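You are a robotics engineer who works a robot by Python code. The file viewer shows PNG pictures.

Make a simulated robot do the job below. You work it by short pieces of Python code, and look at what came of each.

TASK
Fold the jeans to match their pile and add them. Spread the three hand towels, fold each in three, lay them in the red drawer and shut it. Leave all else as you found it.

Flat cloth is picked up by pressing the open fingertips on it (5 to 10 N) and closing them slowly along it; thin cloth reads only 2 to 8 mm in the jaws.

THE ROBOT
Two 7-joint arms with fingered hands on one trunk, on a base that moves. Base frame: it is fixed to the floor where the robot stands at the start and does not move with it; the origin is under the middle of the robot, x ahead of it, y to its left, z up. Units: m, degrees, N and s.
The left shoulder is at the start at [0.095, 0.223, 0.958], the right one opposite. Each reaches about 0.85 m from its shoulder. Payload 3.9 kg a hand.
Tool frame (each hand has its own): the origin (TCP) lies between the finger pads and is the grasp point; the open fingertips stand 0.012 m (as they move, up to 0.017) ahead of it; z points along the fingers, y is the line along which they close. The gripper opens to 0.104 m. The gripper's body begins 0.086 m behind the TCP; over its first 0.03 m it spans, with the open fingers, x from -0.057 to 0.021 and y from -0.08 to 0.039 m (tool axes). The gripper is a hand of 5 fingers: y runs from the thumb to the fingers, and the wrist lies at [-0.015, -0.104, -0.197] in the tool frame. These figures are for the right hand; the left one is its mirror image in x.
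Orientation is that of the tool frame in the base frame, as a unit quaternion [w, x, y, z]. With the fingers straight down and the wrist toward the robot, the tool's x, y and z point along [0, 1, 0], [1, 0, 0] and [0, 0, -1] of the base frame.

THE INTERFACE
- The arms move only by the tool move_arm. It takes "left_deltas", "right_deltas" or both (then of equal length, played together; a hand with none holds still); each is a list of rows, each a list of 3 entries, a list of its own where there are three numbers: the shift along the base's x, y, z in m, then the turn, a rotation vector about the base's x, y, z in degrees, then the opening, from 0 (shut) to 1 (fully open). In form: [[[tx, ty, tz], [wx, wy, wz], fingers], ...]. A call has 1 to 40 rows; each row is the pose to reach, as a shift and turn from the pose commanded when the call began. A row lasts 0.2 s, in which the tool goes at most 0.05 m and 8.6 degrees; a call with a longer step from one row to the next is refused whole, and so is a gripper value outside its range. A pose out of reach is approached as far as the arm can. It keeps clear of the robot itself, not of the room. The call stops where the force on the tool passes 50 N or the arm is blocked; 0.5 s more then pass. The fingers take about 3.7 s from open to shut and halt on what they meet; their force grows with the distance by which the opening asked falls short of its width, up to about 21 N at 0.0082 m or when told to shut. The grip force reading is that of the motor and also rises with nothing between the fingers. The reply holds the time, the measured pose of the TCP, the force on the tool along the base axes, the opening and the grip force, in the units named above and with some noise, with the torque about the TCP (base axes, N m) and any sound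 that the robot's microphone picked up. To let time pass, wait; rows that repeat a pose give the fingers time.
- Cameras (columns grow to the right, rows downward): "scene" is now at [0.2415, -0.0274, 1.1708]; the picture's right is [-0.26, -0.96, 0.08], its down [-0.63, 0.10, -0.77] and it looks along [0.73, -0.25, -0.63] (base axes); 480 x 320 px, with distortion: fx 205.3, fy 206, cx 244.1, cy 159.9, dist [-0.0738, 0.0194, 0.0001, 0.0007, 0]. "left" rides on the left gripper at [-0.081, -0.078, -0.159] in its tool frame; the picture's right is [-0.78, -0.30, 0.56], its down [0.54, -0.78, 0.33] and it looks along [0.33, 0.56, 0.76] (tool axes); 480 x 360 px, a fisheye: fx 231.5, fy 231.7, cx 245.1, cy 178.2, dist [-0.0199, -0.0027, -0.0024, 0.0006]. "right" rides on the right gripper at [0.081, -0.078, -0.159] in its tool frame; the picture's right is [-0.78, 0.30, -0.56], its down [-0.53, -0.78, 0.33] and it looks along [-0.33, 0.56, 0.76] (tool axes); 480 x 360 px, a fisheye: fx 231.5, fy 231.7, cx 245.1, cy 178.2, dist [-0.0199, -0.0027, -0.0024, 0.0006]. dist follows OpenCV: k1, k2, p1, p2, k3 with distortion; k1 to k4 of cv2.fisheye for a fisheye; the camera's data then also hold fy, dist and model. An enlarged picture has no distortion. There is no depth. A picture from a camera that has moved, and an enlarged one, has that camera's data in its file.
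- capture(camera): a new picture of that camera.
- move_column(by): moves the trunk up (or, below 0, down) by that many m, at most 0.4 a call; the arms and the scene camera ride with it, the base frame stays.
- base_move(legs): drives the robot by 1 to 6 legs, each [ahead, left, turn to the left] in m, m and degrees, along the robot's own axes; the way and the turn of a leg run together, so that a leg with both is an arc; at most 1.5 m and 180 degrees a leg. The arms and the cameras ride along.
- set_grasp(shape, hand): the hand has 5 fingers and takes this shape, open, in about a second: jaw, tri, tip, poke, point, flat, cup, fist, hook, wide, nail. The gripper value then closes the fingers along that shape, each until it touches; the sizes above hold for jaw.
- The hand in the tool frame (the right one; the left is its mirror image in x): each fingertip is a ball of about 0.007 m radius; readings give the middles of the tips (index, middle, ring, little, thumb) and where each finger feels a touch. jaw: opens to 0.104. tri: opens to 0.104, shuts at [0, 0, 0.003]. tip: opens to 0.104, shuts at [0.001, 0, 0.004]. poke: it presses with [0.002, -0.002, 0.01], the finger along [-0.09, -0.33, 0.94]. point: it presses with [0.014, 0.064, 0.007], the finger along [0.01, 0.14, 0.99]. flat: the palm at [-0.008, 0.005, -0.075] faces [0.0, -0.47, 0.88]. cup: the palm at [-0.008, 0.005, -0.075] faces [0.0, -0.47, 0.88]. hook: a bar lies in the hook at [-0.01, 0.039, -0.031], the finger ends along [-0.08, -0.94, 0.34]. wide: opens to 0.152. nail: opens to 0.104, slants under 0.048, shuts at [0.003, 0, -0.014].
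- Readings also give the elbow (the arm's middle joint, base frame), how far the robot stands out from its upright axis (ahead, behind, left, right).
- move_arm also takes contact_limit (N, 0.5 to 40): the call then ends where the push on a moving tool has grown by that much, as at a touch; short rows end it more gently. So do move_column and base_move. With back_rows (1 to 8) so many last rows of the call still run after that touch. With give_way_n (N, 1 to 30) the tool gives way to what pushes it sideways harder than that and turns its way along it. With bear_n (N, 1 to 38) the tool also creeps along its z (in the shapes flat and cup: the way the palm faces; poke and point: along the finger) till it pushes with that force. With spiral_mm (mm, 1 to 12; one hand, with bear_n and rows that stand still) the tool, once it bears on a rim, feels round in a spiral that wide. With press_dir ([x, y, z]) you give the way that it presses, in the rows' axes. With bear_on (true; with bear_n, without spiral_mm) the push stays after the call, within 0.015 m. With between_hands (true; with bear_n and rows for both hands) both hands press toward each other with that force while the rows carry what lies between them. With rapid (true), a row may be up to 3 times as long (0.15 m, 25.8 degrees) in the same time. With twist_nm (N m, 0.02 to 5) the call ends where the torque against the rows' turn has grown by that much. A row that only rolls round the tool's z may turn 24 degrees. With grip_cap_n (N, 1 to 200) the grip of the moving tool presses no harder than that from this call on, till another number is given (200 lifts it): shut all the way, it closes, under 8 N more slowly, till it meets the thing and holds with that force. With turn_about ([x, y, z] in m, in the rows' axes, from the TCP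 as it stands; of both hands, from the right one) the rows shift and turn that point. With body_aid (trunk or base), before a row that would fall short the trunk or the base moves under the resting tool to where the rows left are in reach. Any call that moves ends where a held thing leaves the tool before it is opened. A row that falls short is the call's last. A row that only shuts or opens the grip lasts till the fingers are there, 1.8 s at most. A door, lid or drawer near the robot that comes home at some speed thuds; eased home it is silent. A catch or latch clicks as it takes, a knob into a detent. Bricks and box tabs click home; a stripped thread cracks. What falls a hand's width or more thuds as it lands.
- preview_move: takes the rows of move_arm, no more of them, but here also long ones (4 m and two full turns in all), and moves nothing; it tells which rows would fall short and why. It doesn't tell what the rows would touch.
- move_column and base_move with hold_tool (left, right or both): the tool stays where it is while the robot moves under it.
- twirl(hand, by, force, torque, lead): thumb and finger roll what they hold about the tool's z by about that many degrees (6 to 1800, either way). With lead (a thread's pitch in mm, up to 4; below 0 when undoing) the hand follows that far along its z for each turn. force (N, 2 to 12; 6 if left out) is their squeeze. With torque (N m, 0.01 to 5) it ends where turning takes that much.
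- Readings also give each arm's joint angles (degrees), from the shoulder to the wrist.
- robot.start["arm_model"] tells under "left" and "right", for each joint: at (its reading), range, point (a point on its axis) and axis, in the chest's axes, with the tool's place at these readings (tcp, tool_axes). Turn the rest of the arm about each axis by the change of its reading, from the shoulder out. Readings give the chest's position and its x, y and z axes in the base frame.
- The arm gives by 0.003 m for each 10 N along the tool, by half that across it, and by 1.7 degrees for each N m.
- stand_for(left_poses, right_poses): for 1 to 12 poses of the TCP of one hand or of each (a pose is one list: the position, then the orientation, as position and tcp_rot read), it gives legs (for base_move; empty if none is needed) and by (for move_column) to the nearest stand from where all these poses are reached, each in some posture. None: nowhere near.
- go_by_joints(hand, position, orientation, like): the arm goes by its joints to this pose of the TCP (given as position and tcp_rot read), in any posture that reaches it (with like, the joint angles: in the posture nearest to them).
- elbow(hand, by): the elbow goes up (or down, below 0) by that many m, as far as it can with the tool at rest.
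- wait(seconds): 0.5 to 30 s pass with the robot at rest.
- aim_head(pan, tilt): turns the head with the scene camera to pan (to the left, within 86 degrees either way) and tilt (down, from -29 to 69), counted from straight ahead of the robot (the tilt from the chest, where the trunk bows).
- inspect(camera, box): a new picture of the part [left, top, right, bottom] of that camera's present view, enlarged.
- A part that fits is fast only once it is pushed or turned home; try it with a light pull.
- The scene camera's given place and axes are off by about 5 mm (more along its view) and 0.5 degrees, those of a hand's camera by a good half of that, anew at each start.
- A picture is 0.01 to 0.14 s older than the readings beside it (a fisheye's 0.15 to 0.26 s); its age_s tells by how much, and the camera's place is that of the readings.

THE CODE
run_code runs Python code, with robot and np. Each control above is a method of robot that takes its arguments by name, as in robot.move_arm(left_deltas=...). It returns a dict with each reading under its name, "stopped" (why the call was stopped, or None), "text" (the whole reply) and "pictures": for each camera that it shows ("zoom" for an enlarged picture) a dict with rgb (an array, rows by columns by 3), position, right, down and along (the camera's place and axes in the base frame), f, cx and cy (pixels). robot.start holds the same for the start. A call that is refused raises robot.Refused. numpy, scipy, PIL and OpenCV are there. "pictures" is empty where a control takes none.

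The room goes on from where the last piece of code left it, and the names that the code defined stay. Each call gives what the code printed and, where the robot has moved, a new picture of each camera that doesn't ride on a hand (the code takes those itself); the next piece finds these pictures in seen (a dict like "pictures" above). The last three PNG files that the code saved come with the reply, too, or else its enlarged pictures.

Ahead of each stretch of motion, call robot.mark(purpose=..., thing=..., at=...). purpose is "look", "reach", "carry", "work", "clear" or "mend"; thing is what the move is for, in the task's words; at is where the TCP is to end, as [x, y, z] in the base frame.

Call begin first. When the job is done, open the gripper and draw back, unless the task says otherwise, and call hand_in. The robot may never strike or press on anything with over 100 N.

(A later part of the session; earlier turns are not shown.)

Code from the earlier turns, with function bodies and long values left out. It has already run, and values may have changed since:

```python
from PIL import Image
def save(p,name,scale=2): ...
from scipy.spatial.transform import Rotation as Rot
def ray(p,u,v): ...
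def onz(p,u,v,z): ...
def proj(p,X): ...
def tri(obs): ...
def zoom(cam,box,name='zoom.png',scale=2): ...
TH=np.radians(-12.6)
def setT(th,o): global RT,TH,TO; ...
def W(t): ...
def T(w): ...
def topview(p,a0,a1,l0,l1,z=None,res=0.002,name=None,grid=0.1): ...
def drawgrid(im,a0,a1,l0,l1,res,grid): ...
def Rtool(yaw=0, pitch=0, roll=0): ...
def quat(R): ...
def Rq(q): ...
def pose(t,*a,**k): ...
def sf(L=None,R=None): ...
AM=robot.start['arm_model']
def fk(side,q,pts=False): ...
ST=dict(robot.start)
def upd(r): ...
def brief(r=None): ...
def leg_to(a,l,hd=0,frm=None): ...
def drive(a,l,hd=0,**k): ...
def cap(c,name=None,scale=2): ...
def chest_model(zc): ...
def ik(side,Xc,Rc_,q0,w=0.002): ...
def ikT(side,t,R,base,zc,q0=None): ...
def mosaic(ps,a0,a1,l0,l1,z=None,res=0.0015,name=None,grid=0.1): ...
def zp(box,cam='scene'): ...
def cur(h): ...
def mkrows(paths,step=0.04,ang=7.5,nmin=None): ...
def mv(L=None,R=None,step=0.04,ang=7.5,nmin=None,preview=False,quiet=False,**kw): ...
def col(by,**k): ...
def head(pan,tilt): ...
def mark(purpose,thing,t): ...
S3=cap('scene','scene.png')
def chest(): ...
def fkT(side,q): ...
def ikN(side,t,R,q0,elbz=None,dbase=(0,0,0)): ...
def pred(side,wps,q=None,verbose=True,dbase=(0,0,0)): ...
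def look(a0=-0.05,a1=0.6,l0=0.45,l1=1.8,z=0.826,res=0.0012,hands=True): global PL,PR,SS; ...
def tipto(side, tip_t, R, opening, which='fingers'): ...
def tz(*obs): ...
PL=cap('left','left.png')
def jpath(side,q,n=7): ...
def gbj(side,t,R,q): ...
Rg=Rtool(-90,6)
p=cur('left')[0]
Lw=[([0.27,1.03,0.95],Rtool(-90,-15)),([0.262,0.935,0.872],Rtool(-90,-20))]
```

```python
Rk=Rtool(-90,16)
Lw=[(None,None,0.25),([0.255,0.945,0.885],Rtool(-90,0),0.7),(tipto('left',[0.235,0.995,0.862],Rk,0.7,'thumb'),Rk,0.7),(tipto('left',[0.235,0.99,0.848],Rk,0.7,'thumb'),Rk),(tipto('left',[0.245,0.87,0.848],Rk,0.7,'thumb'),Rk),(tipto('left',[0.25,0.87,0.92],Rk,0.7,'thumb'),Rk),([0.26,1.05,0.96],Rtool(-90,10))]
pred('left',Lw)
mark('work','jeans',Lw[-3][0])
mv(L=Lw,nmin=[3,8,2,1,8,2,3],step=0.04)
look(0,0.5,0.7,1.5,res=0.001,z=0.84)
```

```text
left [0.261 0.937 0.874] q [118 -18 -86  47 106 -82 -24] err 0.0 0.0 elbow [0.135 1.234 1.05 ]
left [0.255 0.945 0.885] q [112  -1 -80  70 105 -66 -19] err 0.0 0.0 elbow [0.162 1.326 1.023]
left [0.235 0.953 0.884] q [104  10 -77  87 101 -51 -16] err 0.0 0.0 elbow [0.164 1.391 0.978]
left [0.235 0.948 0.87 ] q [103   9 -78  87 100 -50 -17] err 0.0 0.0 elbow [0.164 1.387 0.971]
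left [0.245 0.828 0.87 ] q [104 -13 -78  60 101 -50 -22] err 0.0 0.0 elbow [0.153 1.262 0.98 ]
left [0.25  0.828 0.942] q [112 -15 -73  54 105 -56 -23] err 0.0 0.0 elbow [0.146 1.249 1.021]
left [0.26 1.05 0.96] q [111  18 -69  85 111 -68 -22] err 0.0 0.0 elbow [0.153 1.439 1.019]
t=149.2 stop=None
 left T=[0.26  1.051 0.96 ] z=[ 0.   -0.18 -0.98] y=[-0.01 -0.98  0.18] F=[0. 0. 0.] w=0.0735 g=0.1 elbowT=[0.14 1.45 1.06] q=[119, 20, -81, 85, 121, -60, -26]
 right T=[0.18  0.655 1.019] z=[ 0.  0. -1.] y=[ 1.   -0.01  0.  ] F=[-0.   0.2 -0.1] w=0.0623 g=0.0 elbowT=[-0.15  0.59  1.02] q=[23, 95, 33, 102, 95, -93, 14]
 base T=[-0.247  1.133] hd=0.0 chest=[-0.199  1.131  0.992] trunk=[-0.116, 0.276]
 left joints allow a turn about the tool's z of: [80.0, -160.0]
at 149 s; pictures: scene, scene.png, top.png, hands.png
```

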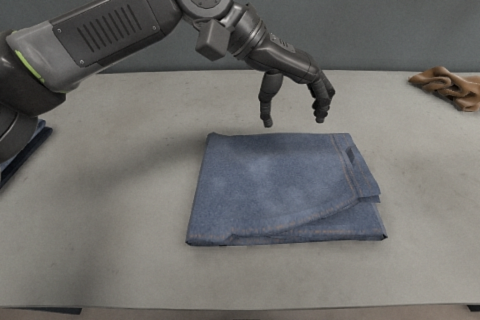

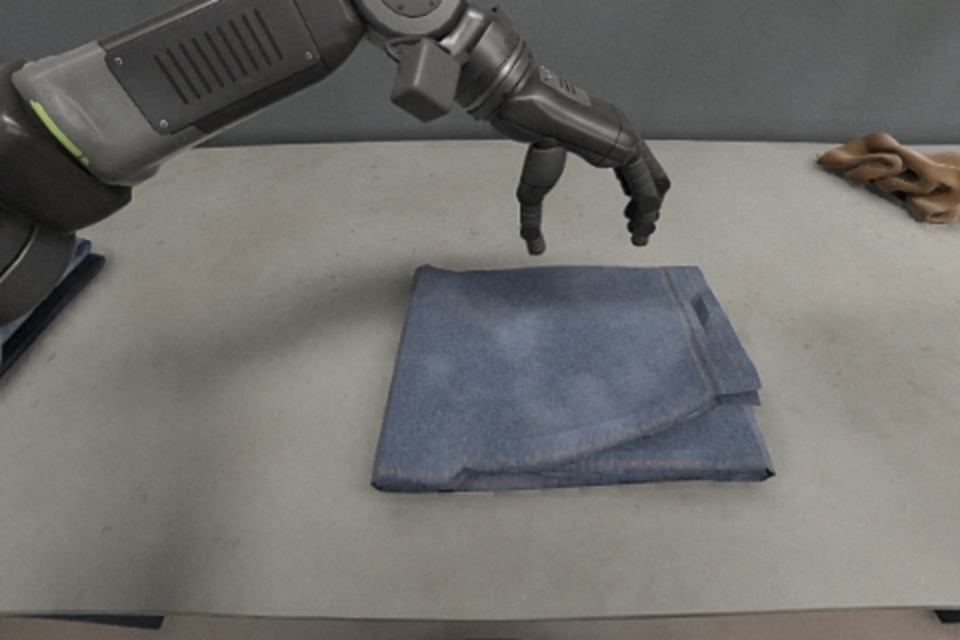

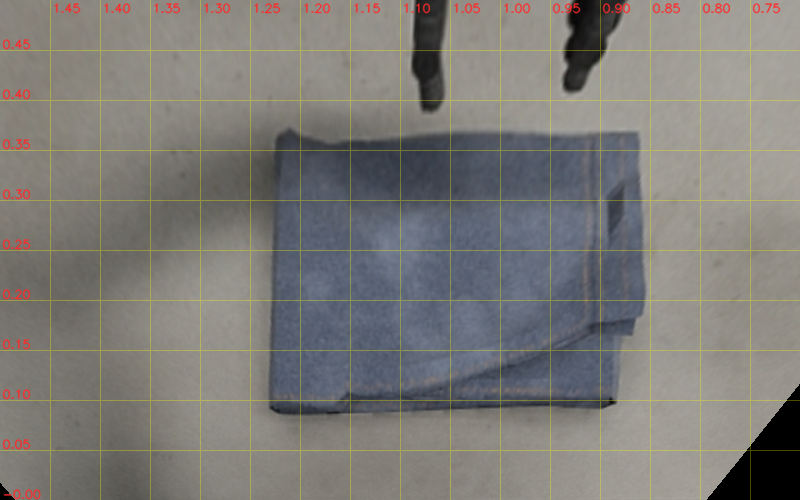

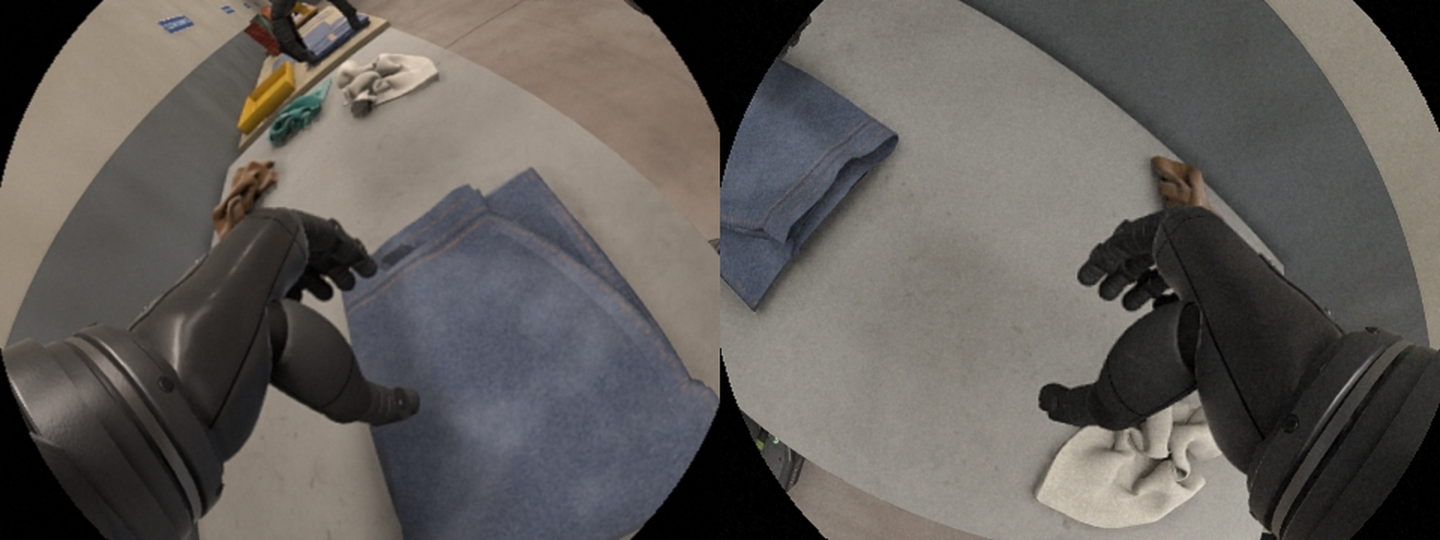

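```python
print('leg foot',T(onz(S3,187/2,425/2,0.0)),T(onz(S3,848/2,418/2,0.0)),'base front',T(onz(S3,490/2,475/2,0.2)),T(onz(S3,490/2,475/2,0.12)),T(onz(S3,362/2,600/2,0.2)))
def chestW(base,zc):
    x=np.interp(zc,[0.87,0.9692,0.992,1.1314,1.28],[0.09,0.0557,0.049,-0.004,-0.02]); pt=np.interp(zc,[0.87,0.9692,0.992,1.1314,1.2,1.28],[26,17.65,15.4,4.45,0,0])
    Rb=Rot.from_euler('z',TH+np.radians(base[2])).as_matrix()
    return W([base[0],base[1],0])+Rb@np.array([x,0,zc]), Rb@Rot.from_euler('y',pt,degrees=True).as_matrix()
def sim(side,steps,q=None,verbose=True):
    # steps: (t,R,(a,l,hd),zc); follows with minimal joint change
    q=np.array(ST[side+'_joint angles'] if q is None else q,float); rg=np.array(AM[side]['range'])
    X0,R0_=fk(side,q)
    for t,R,base,zc in steps:
        pc,Rc=chestW(base,zc); X1=Rc.T@(W(t)-pc); R1=Rc.T@R
        rv=Rot.from_matrix(R1@R0_.T).as_rotvec(); n=max(1,int(np.linalg.norm(X1-X0)/0.05+1),int(np.degrees(np.linalg.norm(rv))/15+1))
        for k in range(1,n+1): q,e,er=ik(side,X0+(X1-X0)*k/n,Rot.from_rotvec(rv*k/n).as_matrix()@R0_,q,0.001)
        X,Rr,P,A=fk(side,q,True)
        if verbose: print(side,np.round(t,3),'q',np.round(q).astype(int),'err %.3f %.1f'%(e,er),'elb',np.round(T(Rc@P[3]+pc),2),'wr',np.round(T(Rc@P[5]+pc),2))
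        X0,R0_=X1,R1
    return q
qr,e,er,el=ikN('right',cur('right')[0],cur('right')[1],np.array(ST['right_joint angles']),0.94); print(qr,el)
b0=(-0.247,1.133,0); b1=(-0.32,1.72,25)
def pair(c,ang,z,dl=0.155,dr=0.145,pl=33,pr=-33):
    u=Rot.from_euler('z',ang,degrees=True).apply([0,1,0])
    return (np.array([c[0],c[1],z])+dl*u,Rtool(-90+ang,pl)),(np.array([c[0],c[1],z])-dr*u,Rtool(-90+ang,pr))
for zc in [1.09]:
  SL=[([0.225,1.2,0.85],Rtool(-90,15),b0,0.992)];SR=[([0.25,0.85,0.95],Rtool(-45,-10),b0,0.992),([0.245,0.9,0.85],Rtool(-90,-15),b0,0.992)]
  for c,ang,z,b,zz in [((0.23,1.04),0,0.835,b0,0.992),((0.23,1.04),0,0.97,b0,zc),((0.25,1.1),30,0.97,b0,zc),((0.25,1.79),90,0.97,b1,zc),((0.25,1.79),90,0.89,b1,zc)]:
    l_,r_=pair(c,ang,z); SL.append(l_+(b,zz)); SR.append(r_+(b,zz))
  sim('left',SL); sim('right',SR,qr)
```

```text
leg foot [0.0452 1.9472 0.    ] [0.0565 0.019  0.    ] base front [-0.0924  1.0716  0.2   ] [-0.0872  1.0713  0.12  ] [-0.3358  1.3321  0.2   ]
[-32.4308  92.9175  92.5462 101.7307  91.6862 -97.3363  14.9933] [-0.136  0.583  1.006]
left [0.225 1.2   0.85 ] q [103  50 -82 108 122 -54 -41] err 0.000 0.0 elb [0.06 1.6  0.98] wr [0.24 1.35 1.01]
left [0.23  1.195 0.835] q [ 86  54 -73 106 136 -46 -61] err 0.000 0.0 elb [0.04 1.61 0.92] wr [0.24 1.39 0.94]
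left [0.23  1.195 0.97 ] q [ 85  50 -74  98 139 -51 -61] err 0.000 0.0 elb [0.02 1.59 1.04] wr [0.24 1.39 1.08]
left [0.173 1.234 0.97 ] q [ 90  72 -83 133  88 -21   1] err 0.000 0.0 elb [-0.08  1.66  1.07] wr [0.09 1.41 1.08]
left [0.095 1.79  0.97 ] q [  78    7  -78  130    8 -101   73] err 0.000 0.0 elb [-0.1   2.09  0.98] wr [-0.1   1.8   1.08]
left [0.095 1.79  0.89 ] q [ 71  10 -89 127  -4 -94  78] err 0.000 0.0 elb [-0.12  2.1   0.94] wr [-0.1  1.8  1. ]
right [0.25 0.85 0.95] q [ -43  125   83  110   87 -106   94] err 0.000 0.0 elb [0.01 0.65 1.09] wr [0.19 0.89 1.16]
right [0.245 0.9   0.85 ] q [ -53  135   78  108   95 -108  150] err 0.000 0.0 elb [0.07 0.69 1.07] wr [0.23 0.95 1.07]
right [0.23  0.895 0.835] q [-57 122  81 112  99 -96 143] err 0.000 0.0 elb [0.02 0.64 1.04] wr [0.22 0.88 1.06]
right [0.23  0.895 0.97 ] q [-60 127  80 102 102 -98 138] err 0.000 0.0 elb [0.   0.66 1.16] wr [0.22 0.88 1.19]
right [0.322 0.974 0.97 ] q [-64 145  79  80 101 -90 104] err 0.011 3.6 elb [0.07 0.74 1.17] wr [0.3  0.93 1.19]
right [0.395 1.79  0.97 ] q [-64 145  73  60 102 -76  51] err 0.042 13.3 elb [0.13 1.5  1.17] wr [0.35 1.71 1.18]
right [0.395 1.79  0.89 ] q [-64 145  59  65 108 -63  52] err 0.046 13.6 elb [0.13 1.49 1.16] wr [0.34 1.71 1.11]
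at 149 s; pictures: none, as the robot has not moved
```

```python
tg=[0.23,0.7,1.0]; Rg=Rtool(-15,-3)
q,e,er,el=ikN('right',tg,Rg,np.array([110,75,-55,100,90,-90,25.]),1.01); print(q,e,er,el); jpath('right',q)
qr=q
for zc,b1 in [(1.09,(-0.32,1.72,25)),(1.06,(-0.33,1.75,20))]:
  SL=[([0.225,1.2,0.85],Rtool(-90,15),b0,0.992)];SR=[([0.25,0.85,0.95],Rtool(-45,-10),b0,0.992),([0.245,0.9,0.85],Rtool(-90,-15),b0,0.992)]
  for c,ang,z,b,zz in [((0.23,1.04),0,0.835,b0,0.992),((0.23,1.04),0,0.97,b0,zc),((0.28,1.1),30,0.97,b0,zc),((0.25,1.79),90,0.97,b1,zc),((0.25,1.79),90,0.89,b1,zc)]:
    l_,r_=pair(c,ang,z); SL.append(l_+(b,zz)); SR.append(r_+(b,zz))
  sim('left',SL); sim('right',SR,qr)
```

```text
[ 116.1516   75.6419  -59.5499  103.6343   79.0971 -103.3811   37.1699] 0.0 0.0 [-0.069  0.596  1.009]
   tcp [0.18 0.66 1.02] elb [-0.15  0.58  1.02] wr [0.07 0.64 1.22]
   tcp [0.18 0.65 1.  ] elb [-0.15  0.58  1.  ] wr [0.07 0.63 1.2 ]
   tcp [0.18 0.65 0.99] elb [-0.14  0.58  0.99] wr [0.08 0.63 1.19]
   tcp [0.19 0.66 0.98] elb [-0.13  0.58  0.98] wr [0.09 0.64 1.18]
   tcp [0.21 0.67 0.98] elb [-0.11  0.59  0.98] wr [0.11 0.65 1.18]
   tcp [0.22 0.69 0.98] elb [-0.09  0.59  0.99] wr [0.13 0.68 1.19]
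   tcp [0.23 0.7  1.  ] elb [-0.07  0.6   1.01] wr [0.14 0.71 1.2 ]
left [0.225 1.2   0.85 ] q [103  50 -82 108 122 -54 -41] err 0.000 0.0 elb [0.06 1.6  0.98] wr [0.24 1.35 1.01]
left [0.23  1.195 0.835] q [ 86  54 -73 106 136 -46 -61] err 0.000 0.0 elb [0.04 1.61 0.92] wr [0.24 1.39 0.94]
left [0.23  1.195 0.97 ] q [ 85  50 -74  98 139 -51 -61] err 0.000 0.0 elb [0.02 1.59 1.04] wr [0.24 1.39 1.08]
left [0.203 1.234 0.97 ] q [ 93  69 -86 126  95 -21  -7] err 0.000 0.0 elb [-0.06  1.66  1.08] wr [0.12 1.41 1.08]
left [0.095 1.79  0.97 ] q [  78    7  -78  130    8 -101   72] err 0.000 0.0 elb [-0.1   2.09  0.98] wr [-0.1   1.8   1.08]
left [0.095 1.79  0.89 ] q [ 71  10 -89 127  -4 -94  77] err 0.000 0.0 elb [-0.12  2.1   0.94] wr [-0.1  1.8  1. ]
right [0.25 0.85 0.95] q [ 126   55  -82  110   82 -113   94] err 0.000 0.0 elb [0.03 0.65 1.06] wr [0.19 0.89 1.16]
right [0.245 0.9   0.85 ] q [ 121   46  -94  108   92 -112  150] err 0.000 0.0 elb [0.07 0.69 1.05] wr [0.23 0.95 1.07]
right [0.23  0.895 0.835] q [ 117   58  -90  112   97 -100  144] err 0.000 0.0 elb [0.02 0.64 1.02] wr [0.22 0.88 1.06]
right [0.23  0.895 0.97 ] q [ 114   53  -92  102   99 -102  139] err 0.000 0.0 elb [0.01 0.66 1.14] wr [0.22 0.88 1.19]
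right [0.353 0.974 0.97 ] q [110  26 -92  63  95 -98  96] err 0.000 0.0 elb [0.1  0.79 1.15] wr [0.35 0.95 1.19]
right [0.395 1.79  0.97 ] q [107   7 -93   7  91 -93  25] err 0.009 2.7 elb [0.12 1.66 1.14] wr [0.4  1.77 1.19]
right [0.395 1.79  0.89 ] q [100   7 -94   7  92 -87  25] err 0.005 1.5 elb [0.12 1.66 1.1 ] wr [0.4  1.77 1.11]
left [0.225 1.2   0.85 ] q [103  50 -82 108 122 -54 -41] err 0.000 0.0 elb [0.06 1.6  0.98] wr [0.24 1.35 1.01]
left [0.23  1.195 0.835] q [ 86  54 -73 106 136 -46 -61] err 0.000 0.0 elb [0.04 1.61 0.92] wr [0.24 1.39 0.94]
left [0.23  1.195 0.97 ] q [ 90  51 -72 101 139 -51 -56] err 0.000 0.0 elb [0.03 1.6  1.02] wr [0.24 1.39 1.08]
left [0.203 1.234 0.97 ] q [ 99  70 -84 129  96 -25  -3] err 0.000 0.0 elb [-0.06  1.66  1.05] wr [0.12 1.41 1.08]
left [0.095 1.79  0.97 ] q [  92    4  -79  129   17 -108   82] err 0.000 0.0 elb [-0.05  2.1   1.01] wr [-0.1   1.8   1.08]
left [0.095 1.79  0.89 ] q [  85    6  -92  128    5 -103   88] err 0.000 0.0 elb [-0.06  2.1   0.97] wr [-0.1  1.8  1. ]
right [0.25 0.85 0.95] q [ 126   55  -82  110   82 -113   94] err 0.000 0.0 elb [0.03 0.65 1.06] wr [0.19 0.89 1.16]
right [0.245 0.9   0.85 ] q [ 121   46  -94  108   92 -112  150] err 0.000 0.0 elb [0.07 0.69 1.05] wr [0.23 0.95 1.07]
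right [0.23  0.895 0.835] q [ 117   58  -90  112   97 -100  144] err 0.000 0.0 elb [0.02 0.64 1.02] wr [0.22 0.88 1.06]
right [0.23  0.895 0.97 ] q [ 119   53  -89  102  102 -106  140] err 0.000 0.0 elb [0.01 0.66 1.12] wr [0.22 0.88 1.19]
right [0.353 0.974 0.97 ] q [ 115   27  -91   64   95 -102   97] err 0.000 0.0 elb [0.1  0.78 1.13] wr [0.35 0.95 1.19]
right [0.395 1.79  0.97 ] q [112   4 -92   7  91 -94  23] err 0.014 4.5 elb [0.11 1.67 1.12] wr [0.38 1.76 1.19]
right [0.395 1.79  0.89 ] q [105   4 -93   7  92 -89  23] err 0.009 2.8 elb [0.11 1.67 1.08] wr [0.4  1.77 1.11]
at 149 s; pictures: none, as the robot has not moved
```

```python
mark('reach','folded jeans',[0.245,0.895,0.88])
gbj('right',tg,Rg,qr)
Lw=[([0.235,1.15,0.94],Rtool(-90,13),0.7),([0.225,1.2,0.885],Rtool(-90,15),0.7)]
Rw=[([0.27,0.82,0.93],Rtool(-50,-8),0.7),([0.245,0.885,0.885],Rtool(-90,-15),0.7)]
pred('left',Lw);pred('right',Rw); r=mv(L=Lw,R=Rw,preview=True)
if 'every row' in r['text'] and ST['right_joint angles'][1]<90:
    mv(L=Lw,R=Rw)
    look(0,0.5,0.7,1.5,res=0.001,z=0.84)
```

```text
t=153.3 stop=None
 left T=[0.26  1.051 0.96 ] z=[ 0.   -0.18 -0.98] y=[-0.01 -0.98  0.18] F=[ 0.2 -0.2  0.1] w=0.0735 g=0.0 elbowT=[0.14 1.45 1.06] q=[119, 20, -82, 85, 122, -60, -26]
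 right T=[0.23 0.7  1.  ] z=[-0.05  0.02 -1.  ] y=[ 0.97 -0.26 -0.05] F=[-0.   0.5 -0.2] w=0.0623 g=0.0 elbowT=[-0.07  0.6   1.01] q=[113, 75, -55, 103, 78, -104, 37]
 base T=[-0.247  1.133] hd=0.0 chest=[-0.198  1.132  0.992] trunk=[-0.116, 0.276]
left [0.235 1.15  0.94 ] q [115  39 -80 100 124 -60 -31] err 0.0 0.0 elbow [0.1   1.548 1.031]
left [0.225 1.2   0.885] q [108  50 -81 107 125 -57 -39] err 0.0 0.0 elbow [0.065 1.593 0.994]
right [0.27 0.82 0.93] q [ 121   56  -81  107   75 -113   93] err 0.0 0.0 elbow [0.028 0.648 1.039]
right [0.245 0.885 0.885] q [ 129   46  -98  106   96 -113  146] err 0.0 0.0 elbow [0.059 0.686 1.074]
11 rows: every row is in reach
left fingertips at the last pose, as now bent (base frame): [[0.949, 0.489, 0.892], [0.966, 0.484, 0.892], [0.981, 0.482, 0.896], [0.996, 0.48, 0.909], [0.973, 0.57, 0.871]]
right fingertips at the last pose, as now bent (base frame): [[0.913, 0.181, 0.871], [0.896, 0.186, 0.871], [0.88, 0.188, 0.875], [0.864, 0.186, 0.886], [0.923, 0.255, 0.892]]
t=156.7 stop=None
 left T=[0.225 1.2   0.885] z=[-0.   -0.25 -0.97] y=[ 0.   -0.97  0.25] F=[0. 0. 0.] w=0.0735 g=0.0 elbowT=[0.06 1.59 0.99] q=[107, 49, -80, 107, 124, -57, -37]
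 right T=[0.245 0.885 0.885] z=[-0.01  0.26 -0.97] y=[-0.   -0.97 -0.26] F=[-0.1  0.4  0. ] w=0.0722 g=0.1 elbowT=[0.05 0.69 1.1 ] q=[135, 45, -106, 106, 99, -108, 145]
 base T=[-0.247  1.133] hd=0.0 chest=[-0.198  1.133  0.991] trunk=[-0.116, 0.276]
 left joints allow a turn about the tool's z of: [150.0, -220.0] | right joints allow a turn about the tool's z of: [60.0, -300.0]
at 157 s; pictures: scene, scene.png, top.png, hands.png
```

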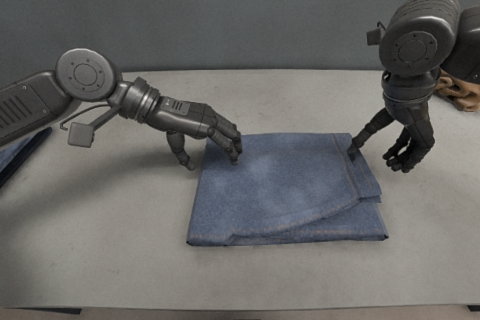

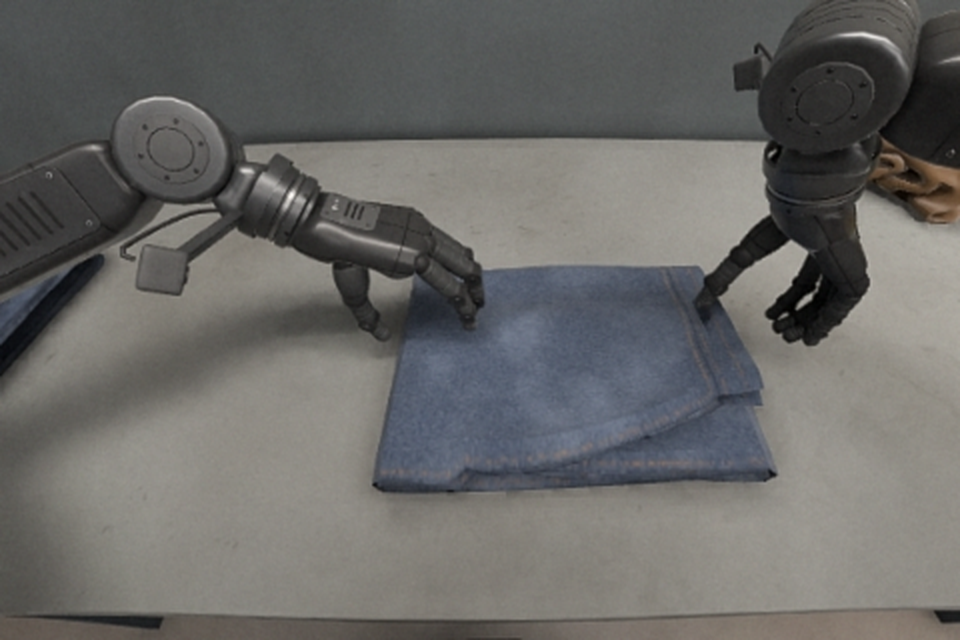

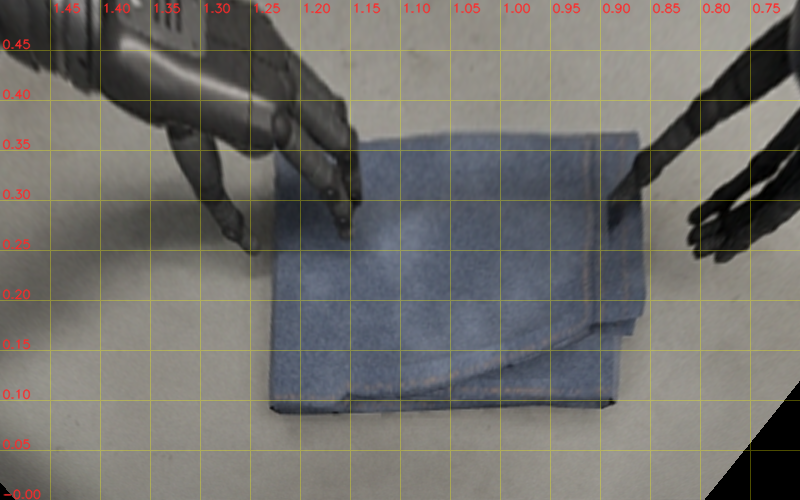

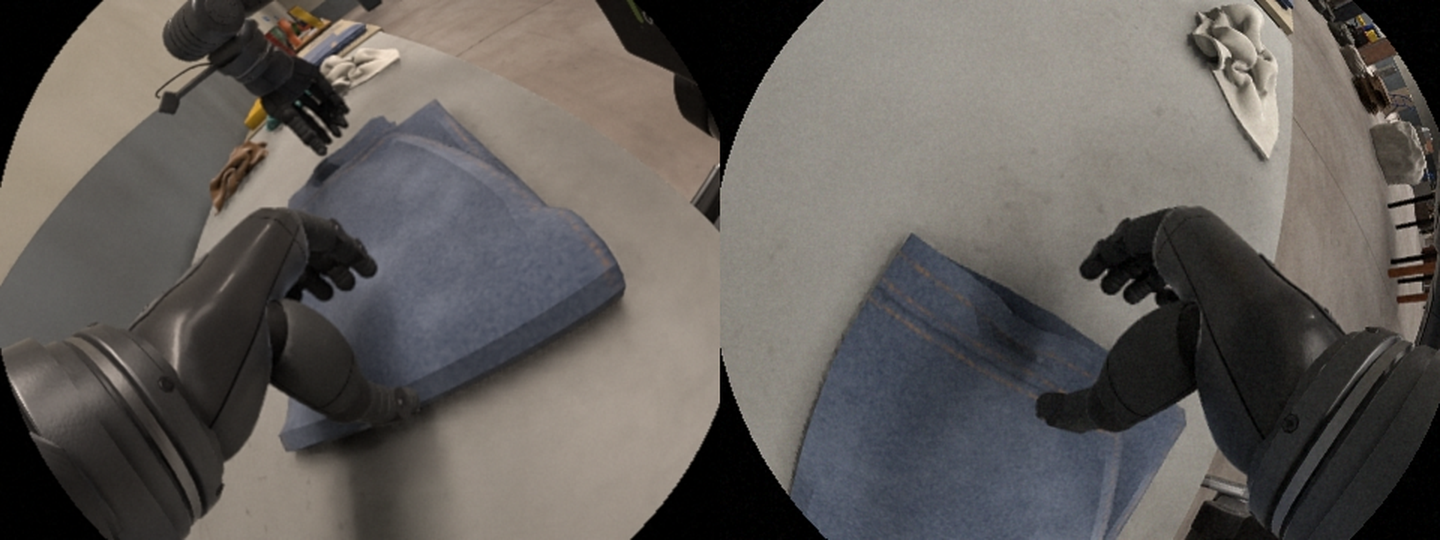

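```python
a=mosaic([PL],0.05,0.42,1.1,1.3,z=0.83,res=0.0006,grid=0.02); b=mosaic([PR],0.05,0.42,0.8,1.0,z=0.848,res=0.0006,grid=0.02)
Image.fromarray(np.hstack([a,b])).save('t1.png')
A=zoom('scene',[175,120,405,273],'z1.png'); B=zoom('left',[230,40,430,240],'z2.png')
print(tz((SS,696,266),(PR,(912-720)/1.5*2,234/1.5*2)), tz((SS,760,388),(PR,(1185-720)/1.5*2,420/1.5*2)), tz((SS,773,475),(PL,437/1.5*2,100/1.5*2)), tz((SS,371,485),(PL,624/1.5*2,288/1.5*2)))
```

```text
(array([0.352, 0.881, 0.854]), array([0.0041, 0.0041])) (array([0.15 , 0.905, 0.894]), array([0.0003, 0.0003])) (array([0.095, 0.888, 0.838]), array([0.0019, 0.0019])) (array([0.091, 1.232, 0.838]), array([0.0008, 0.0008]))
at 157 s; pictures: t1.png, z1.png, z2.png
```

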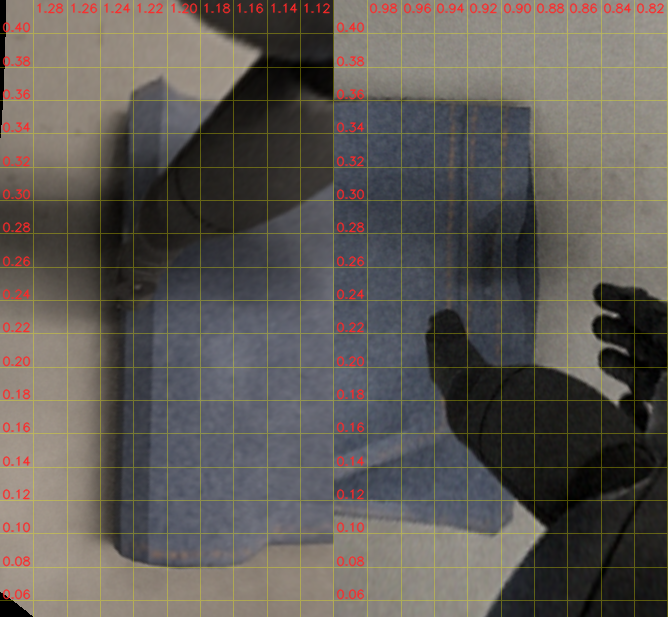

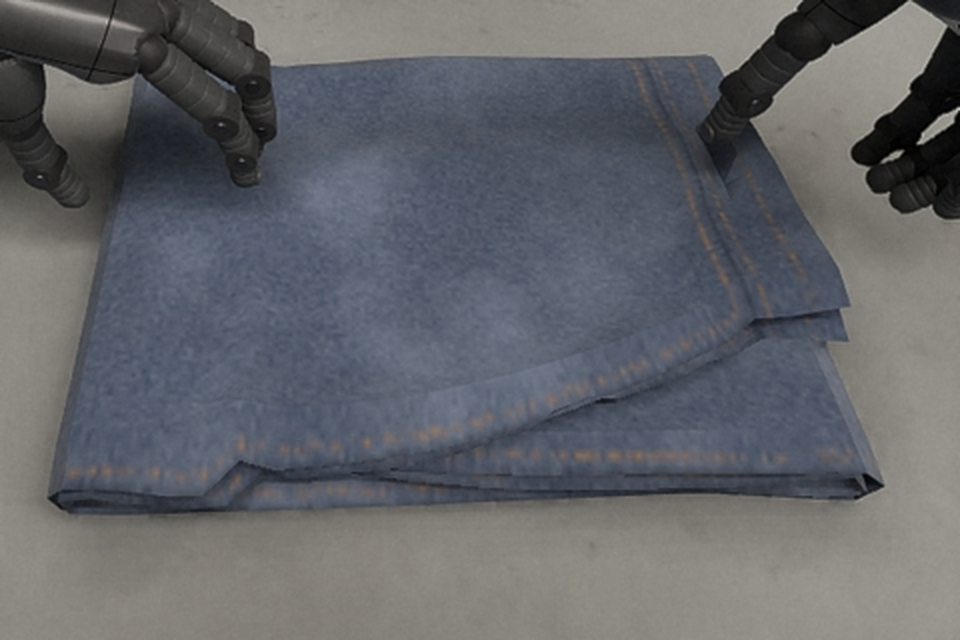

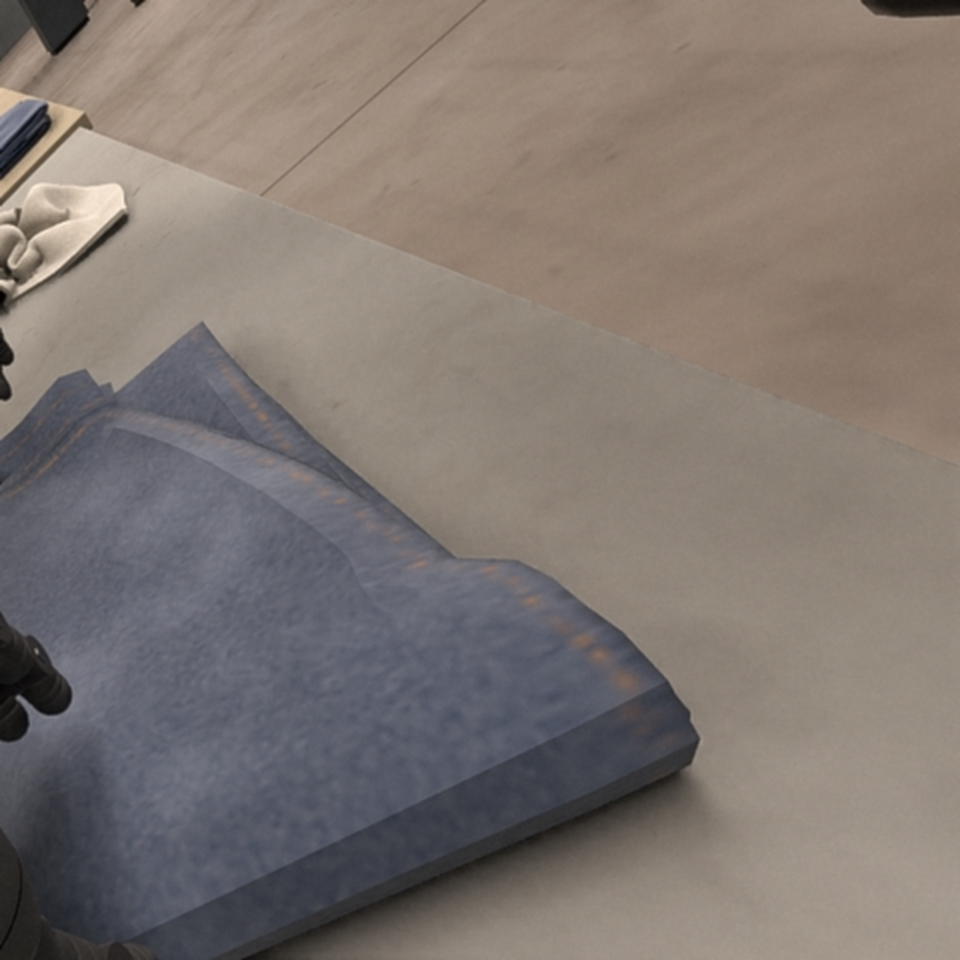

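```python
Rl=Rtool(-90,14); Rr=Rtool(-90,-13)
pL=tipto('left',[0.225,1.246,0.823],Rl,0.7,'thumb'); pR=tipto('right',[0.24,0.862,0.823],Rr,0.7)
print(pL,pR)
mark('reach','folded jeans',pR)
mv(L=[(pL+[0,0,0.025],Rl),(pL,)],R=[(pR+[0,0,0.025],Rr),(pR,)],step=0.014,quiet=True)
mv(L=[(None,)],R=[(None,)],nmin=[4],bear_n=6,press_dir=[0,0,-1])
print(RT.T@ST['left_torque'],RT.T@ST['right_torque'])
A=zoom('scene',[165,120,415,273],'z1.png')
```

```text
[0.225  1.2036 0.8437] [0.243  0.9033 0.8439]
t=159.5 stop=None
 left T=[0.225 1.204 0.843] z=[ 0.01 -0.25 -0.97] y=[ 0.   -0.97  0.25] F=[-0.   0.2  6.8] w=0.0728 g=0.0 elbowT=[0.06 1.6  0.98] q=[103, 50, -82, 108, 121, -53, -40]
 right T=[0.243 0.904 0.84 ] z=[ 0.01  0.22 -0.98] y=[-0.   -0.98 -0.22] F=[-0.9  0.9  6.8] w=0.0726 g=0.1 elbowT=[0.06 0.71 1.11] q=[136, 40, -115, 109, 98, -100, 151]
 base T=[-0.247  1.133] hd=0.0 chest=[-0.199  1.134  0.991] trunk=[-0.116, 0.276]
 left_touch: [-, -, -, -, [-0.0043, -0.0499, 0.0107]] | right_touch: [[0.0097, 0.0478, 0.0114], [-0.0105, 0.0428, 0.0112], -, -, -] | left joints allow a turn about the tool's z of: [150.0, -180.0] | right joints allow a turn about the tool's z of: [50.0, -310.0]
[ 0.0912 -0.0411  0.04  ] [-0.2679 -0.0394 -0.07  ]
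at 160 s; pictures: scene, z1.png
```

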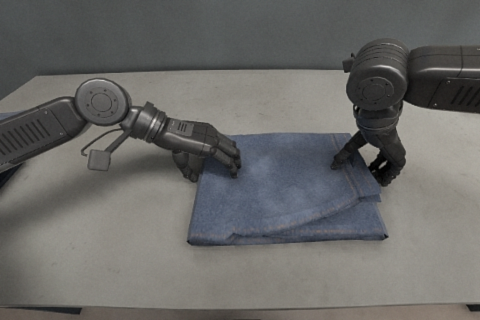

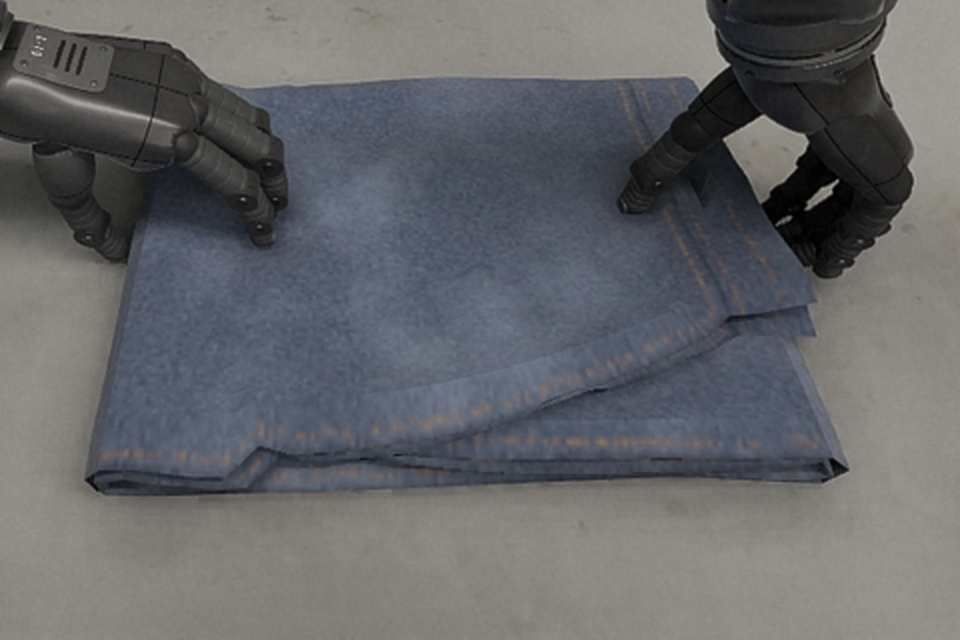

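```python
def closing(side,yaw,sign,o0,dz,o1=0.1,n=6,cap_=30):
    # sign=+1: thumb on the table, fingers stay on top; -1: fingers on the table, thumb stays on top
    p0,R0_=cur(side); y=lambda o:0.0075+0.052*o
    B=p0+RT.T@(R0_@np.array([0,sign*y(o0),0.0035])); out=[]
    for o in np.linspace(o0,o1,n+1)[1:]:
        oo=max(o,0.2); pt=min(cap_,np.degrees(np.arcsin(min(1,dz/(2*y(oo))))))
        R=Rtool(yaw,sign*pt); out.append((B-RT.T@(R@np.array([0,sign*y(oo),0.0035])),R,float(o)))
    return out
Lw=closing('left',-90,1,0.7,0.0205,cap_=28)+[(None,None,0.0)]; Rw=closing('right',-90,-1,0.7,0.018,cap_=26)+[(None,None,0.0)]
print([np.round(w[0],3) for w in Lw[:-1]],[np.round(w[0],3) for w in Rw[:-1]])
mark('work','folded jeans',Rw[-2][0])
mv(L=Lw,R=Rw,nmin=[3]*6+[2],bear_n=8,press_dir=[0,0,-1])
A=zoom('scene',[165,110,415,276],'z1.png')
PL=cap('left'); PR=cap('right'); Image.fromarray(np.hstack([PL['rgb'],PR['rgb']])).resize((1440,540),Image.LANCZOS).save('hands.png')
```

```text
[array([0.225, 1.198, 0.843]), array([0.225, 1.193, 0.843]), array([0.225, 1.188, 0.843]), array([0.225, 1.182, 0.843]), array([0.225, 1.178, 0.845]), array([0.225, 1.178, 0.845])] [array([0.243, 0.909, 0.841]), array([0.243, 0.914, 0.841]), array([0.243, 0.919, 0.841]), array([0.243, 0.925, 0.841]), array([0.243, 0.93 , 0.842]), array([0.243, 0.93 , 0.842])]
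t=164.4 stop=None
 left T=[0.225 1.178 0.84 ] z=[-0.   -0.47 -0.88] y=[ 0.   -0.88  0.47] F=[-0.6  3.2  8.1] w=0.0220 g=20.9 elbowT=[0.05 1.6  0.94] q=[92, 51, -75, 108, 129, -45, -51]
 right T=[0.243 0.928 0.839] z=[ 0.    0.44 -0.9 ] y=[ 0.   -0.9  -0.44] F=[-0.9 -3.3  8.8] w=0.0173 g=20.7 elbowT=[0.05 0.69 1.09] q=[133, 45, -111, 109, 102, -92, 148]
 base T=[-0.247  1.133] hd=0.0 chest=[-0.2    1.134  0.991] trunk=[-0.116, 0.276]
 left joints allow a turn about the tool's z of: [150.0, -30.0] | right joints allow a turn about the tool's z of: [60.0, -300.0]
at 165 s; pictures: scene, z1.png, hands.png
```

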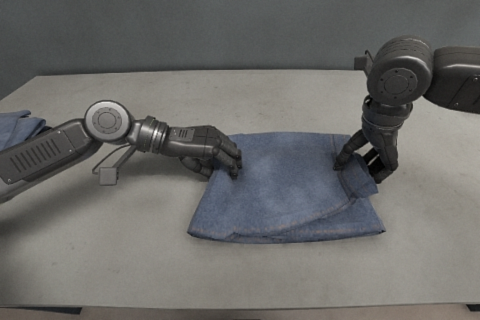

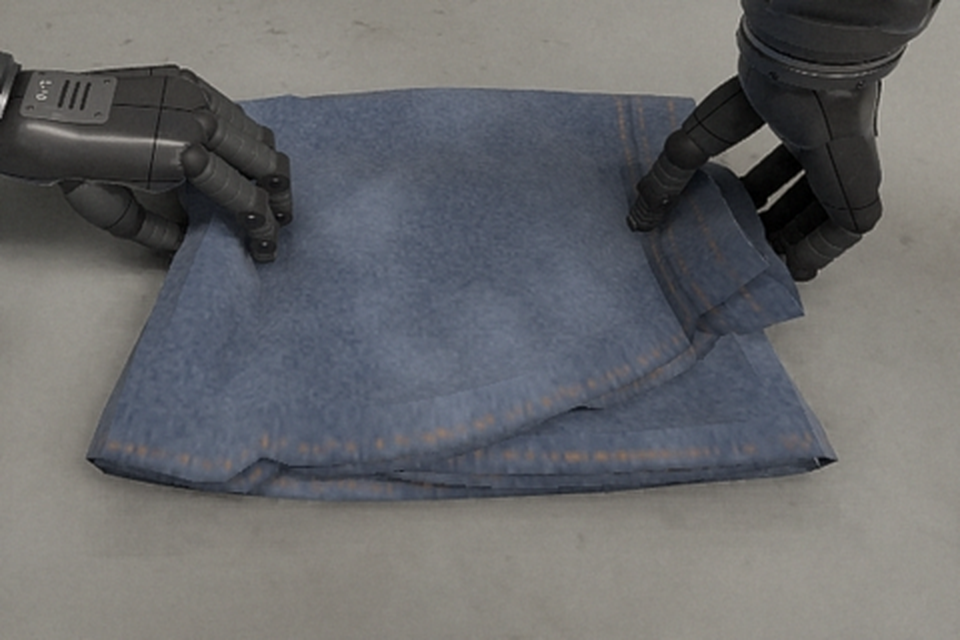

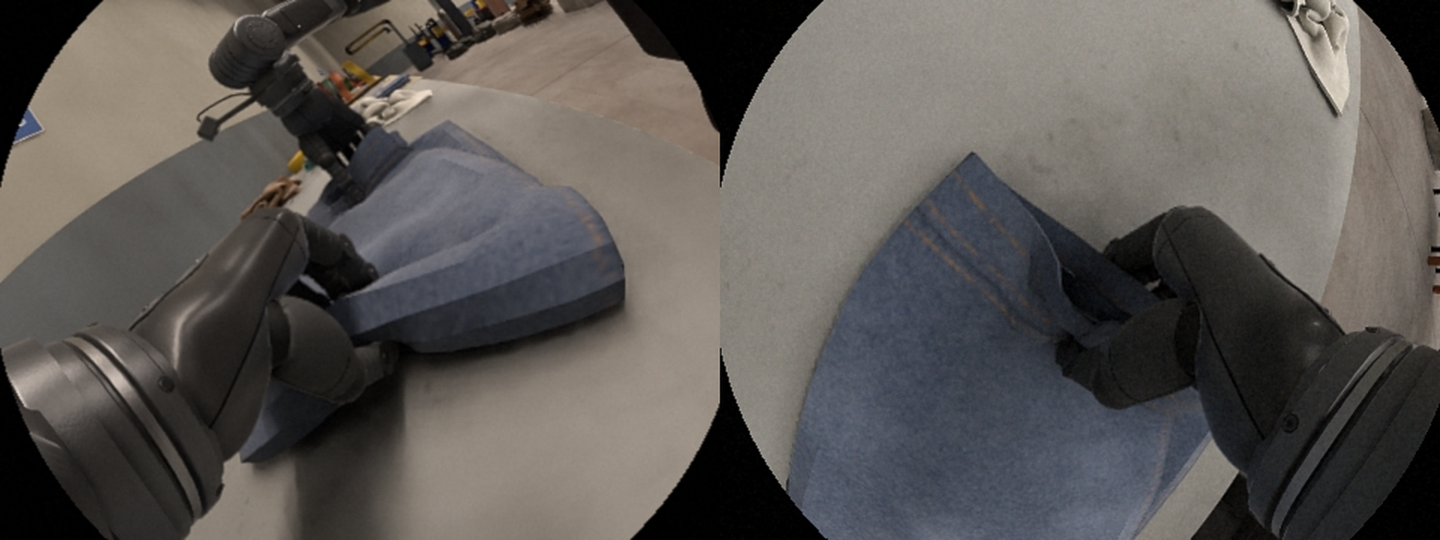

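```python
mark('carry','folded jeans',[0.243,0.928,0.93])
pL=cur('left')[0]; pR=cur('right')[0]
mv(L=[(pL+[0,0.003,0.065],Rtool(-90,32))],R=[(pR+[0,-0.002,0.065],Rtool(-90,-30))],step=0.011)
A=zoom('scene',[150,90,430,276],'z1.png')
PL=cap('left'); PR=cap('right'); Image.fromarray(np.hstack([PL['rgb'],PR['rgb']])).resize((1440,540),Image.LANCZOS).save('hands.png')
```

```text
t=166.8 stop=None
 left T=[0.225 1.18  0.901] z=[-0.   -0.53 -0.85] y=[-0.   -0.85  0.53] F=[-0.4 -2.5 -2.9] w=0.0156 g=21.0 elbowT=[0.05 1.6  0.95] q=[95, 52, -71, 108, 134, -48, -49]
 right T=[0.243 0.928 0.901] z=[-0.    0.5  -0.87] y=[-0.   -0.87 -0.5 ] F=[-0.9  2.9 -2.6] w=0.0137 g=21.2 elbowT=[0.04 0.68 1.1 ] q=[138, 47, -106, 105, 109, -98, 144]
 base T=[-0.247  1.133] hd=0.0 chest=[-0.198  1.133  0.992] trunk=[-0.116, 0.276]
 left joints allow a turn about the tool's z of: [150.0, -30.0] | right joints allow a turn about the tool's z of: [70.0, -300.0]
at 168 s; pictures: scene, z1.png, hands.png
```

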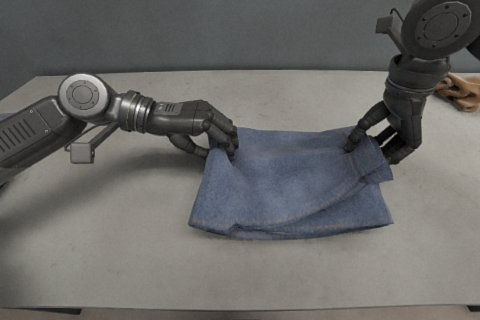

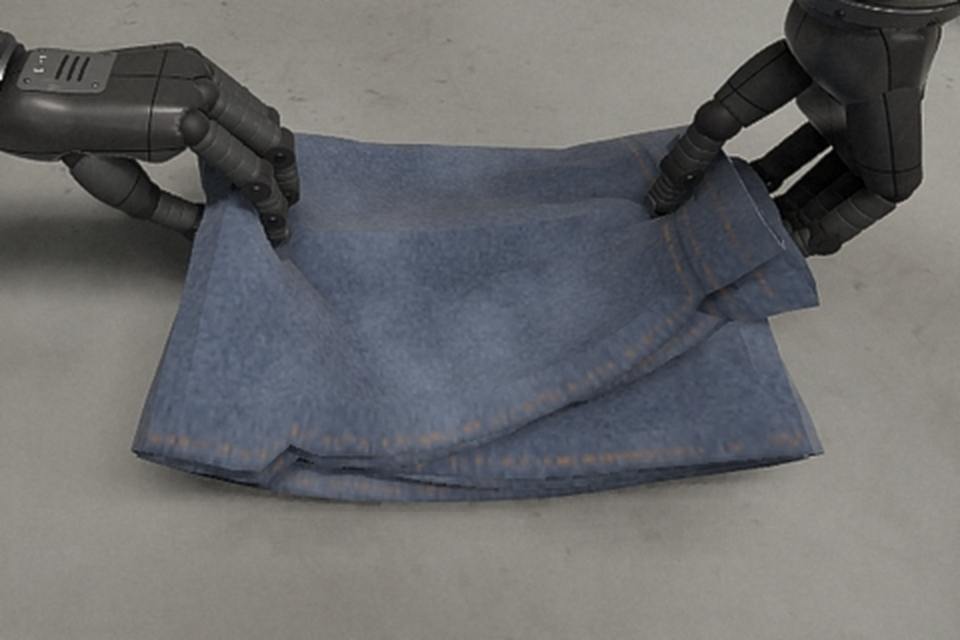

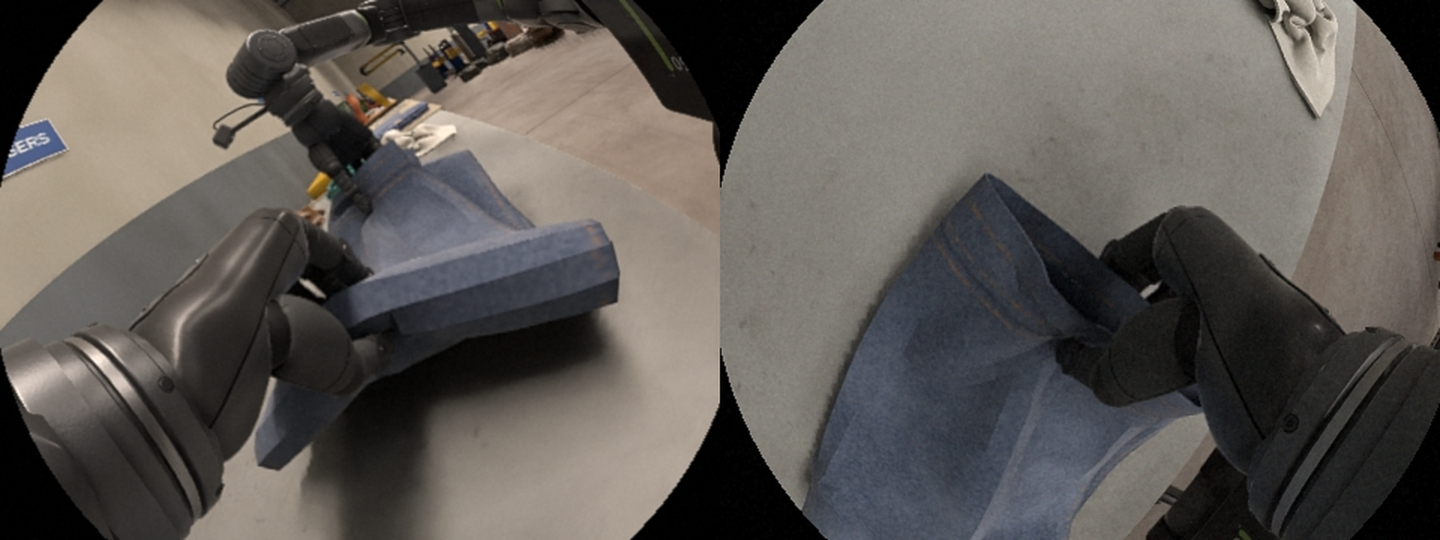

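```python
mark('carry','folded jeans',[0.376,1.82,0.89])
col(0.09)
def rigid(c1,ang,dz=0,n=8):
    (pL,RL),(pR,RR)=cur('left'),cur('right'); c0=(pL+pR)/2; Lw=[];Rw=[]
    for k in range(1,n+1):
        f=k/n; f=f*f*(3-2*f)*0.5+f*0.5
        Rz=Rot.from_euler('z',ang*f,degrees=True).as_matrix(); c=c0+f*(np.array([c1[0],c1[1],c0[2]+dz])-c0)
        Lw.append((c+Rz@(pL-c0),Rz@RL)); Rw.append((c+Rz@(pR-c0),Rz@RR))
    return Lw,Rw
Lw,Rw=rigid((0.249,0.955),60,n=12)
pred('left',Lw[3::4]);pred('right',Rw[3::4]); r=mv(L=Lw,R=Rw,preview=True)
cap('scene','scene.png');
```

```text
t=169.3 stop=None
 left T=[0.227 1.179 0.989] z=[-0.   -0.53 -0.85] y=[ 0.   -0.85  0.53] F=[ 0.5 -3.1 -2.8] w=0.0154 g=20.9 elbowT=[0.04 1.53 0.94] q=[62, 34, -35, 98, 109, -71, -40]
 right T=[0.245 0.928 0.988] z=[-0.01  0.5  -0.86] y=[-0.01 -0.86 -0.5 ] F=[-0.4  3.2 -3.1] w=0.0137 g=21.0 elbowT=[0.05 0.7  1.11] q=[102, 43, -74, 96, 92, -114, 143]
 base T=[-0.247  1.133] hd=0.0 chest=[-0.238  1.133  1.089] trunk=[-0.206, 0.186]
left [0.193 1.141 0.989] q [ 58  37 -37 120  83 -58  -8] err 0.0 0.0 elbow [0.02  1.542 0.926]
left [0.154 1.071 0.989] q [ 56  17 -46 137  30 -81  33] err 0.0 0.0 elbow [0.048 1.438 0.885]
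left [0.136 1.01  0.989] q [  60   -3  -62  132    1 -103   48] err 0.0 0.0 elbow [0.064 1.323 0.893]
right [0.286 0.908 0.988] q [ 104   41  -77   84   87 -111  114] err 0.0 0.0 elbow [0.056 0.71  1.118]
right [0.336 0.897 0.988] q [ 105   34  -79   67   83 -106   79] err 0.0 0.0 elbow [0.078 0.742 1.125]
right [0.362 0.9   0.988] q [ 105   28  -80   54   82 -102   55] err 0.0 0.0 elbow [0.093 0.773 1.13 ]
12 rows: every row is in reach
left fingertips at the last pose, as now bent (base frame): [[0.843, 0.35, 0.996], [0.853, 0.362, 0.997], [0.861, 0.377, 0.997], [0.867, 0.393, 1.007], [0.83, 0.369, 0.985]]
right fingertips at the last pose, as now bent (base frame): [[1.043, 0.205, 0.98], [1.031, 0.191, 0.98], [1.019, 0.179, 0.983], [1.014, 0.165, 0.995], [1.023, 0.215, 0.994]]
at 170 s; pictures: scene, scene.png
```

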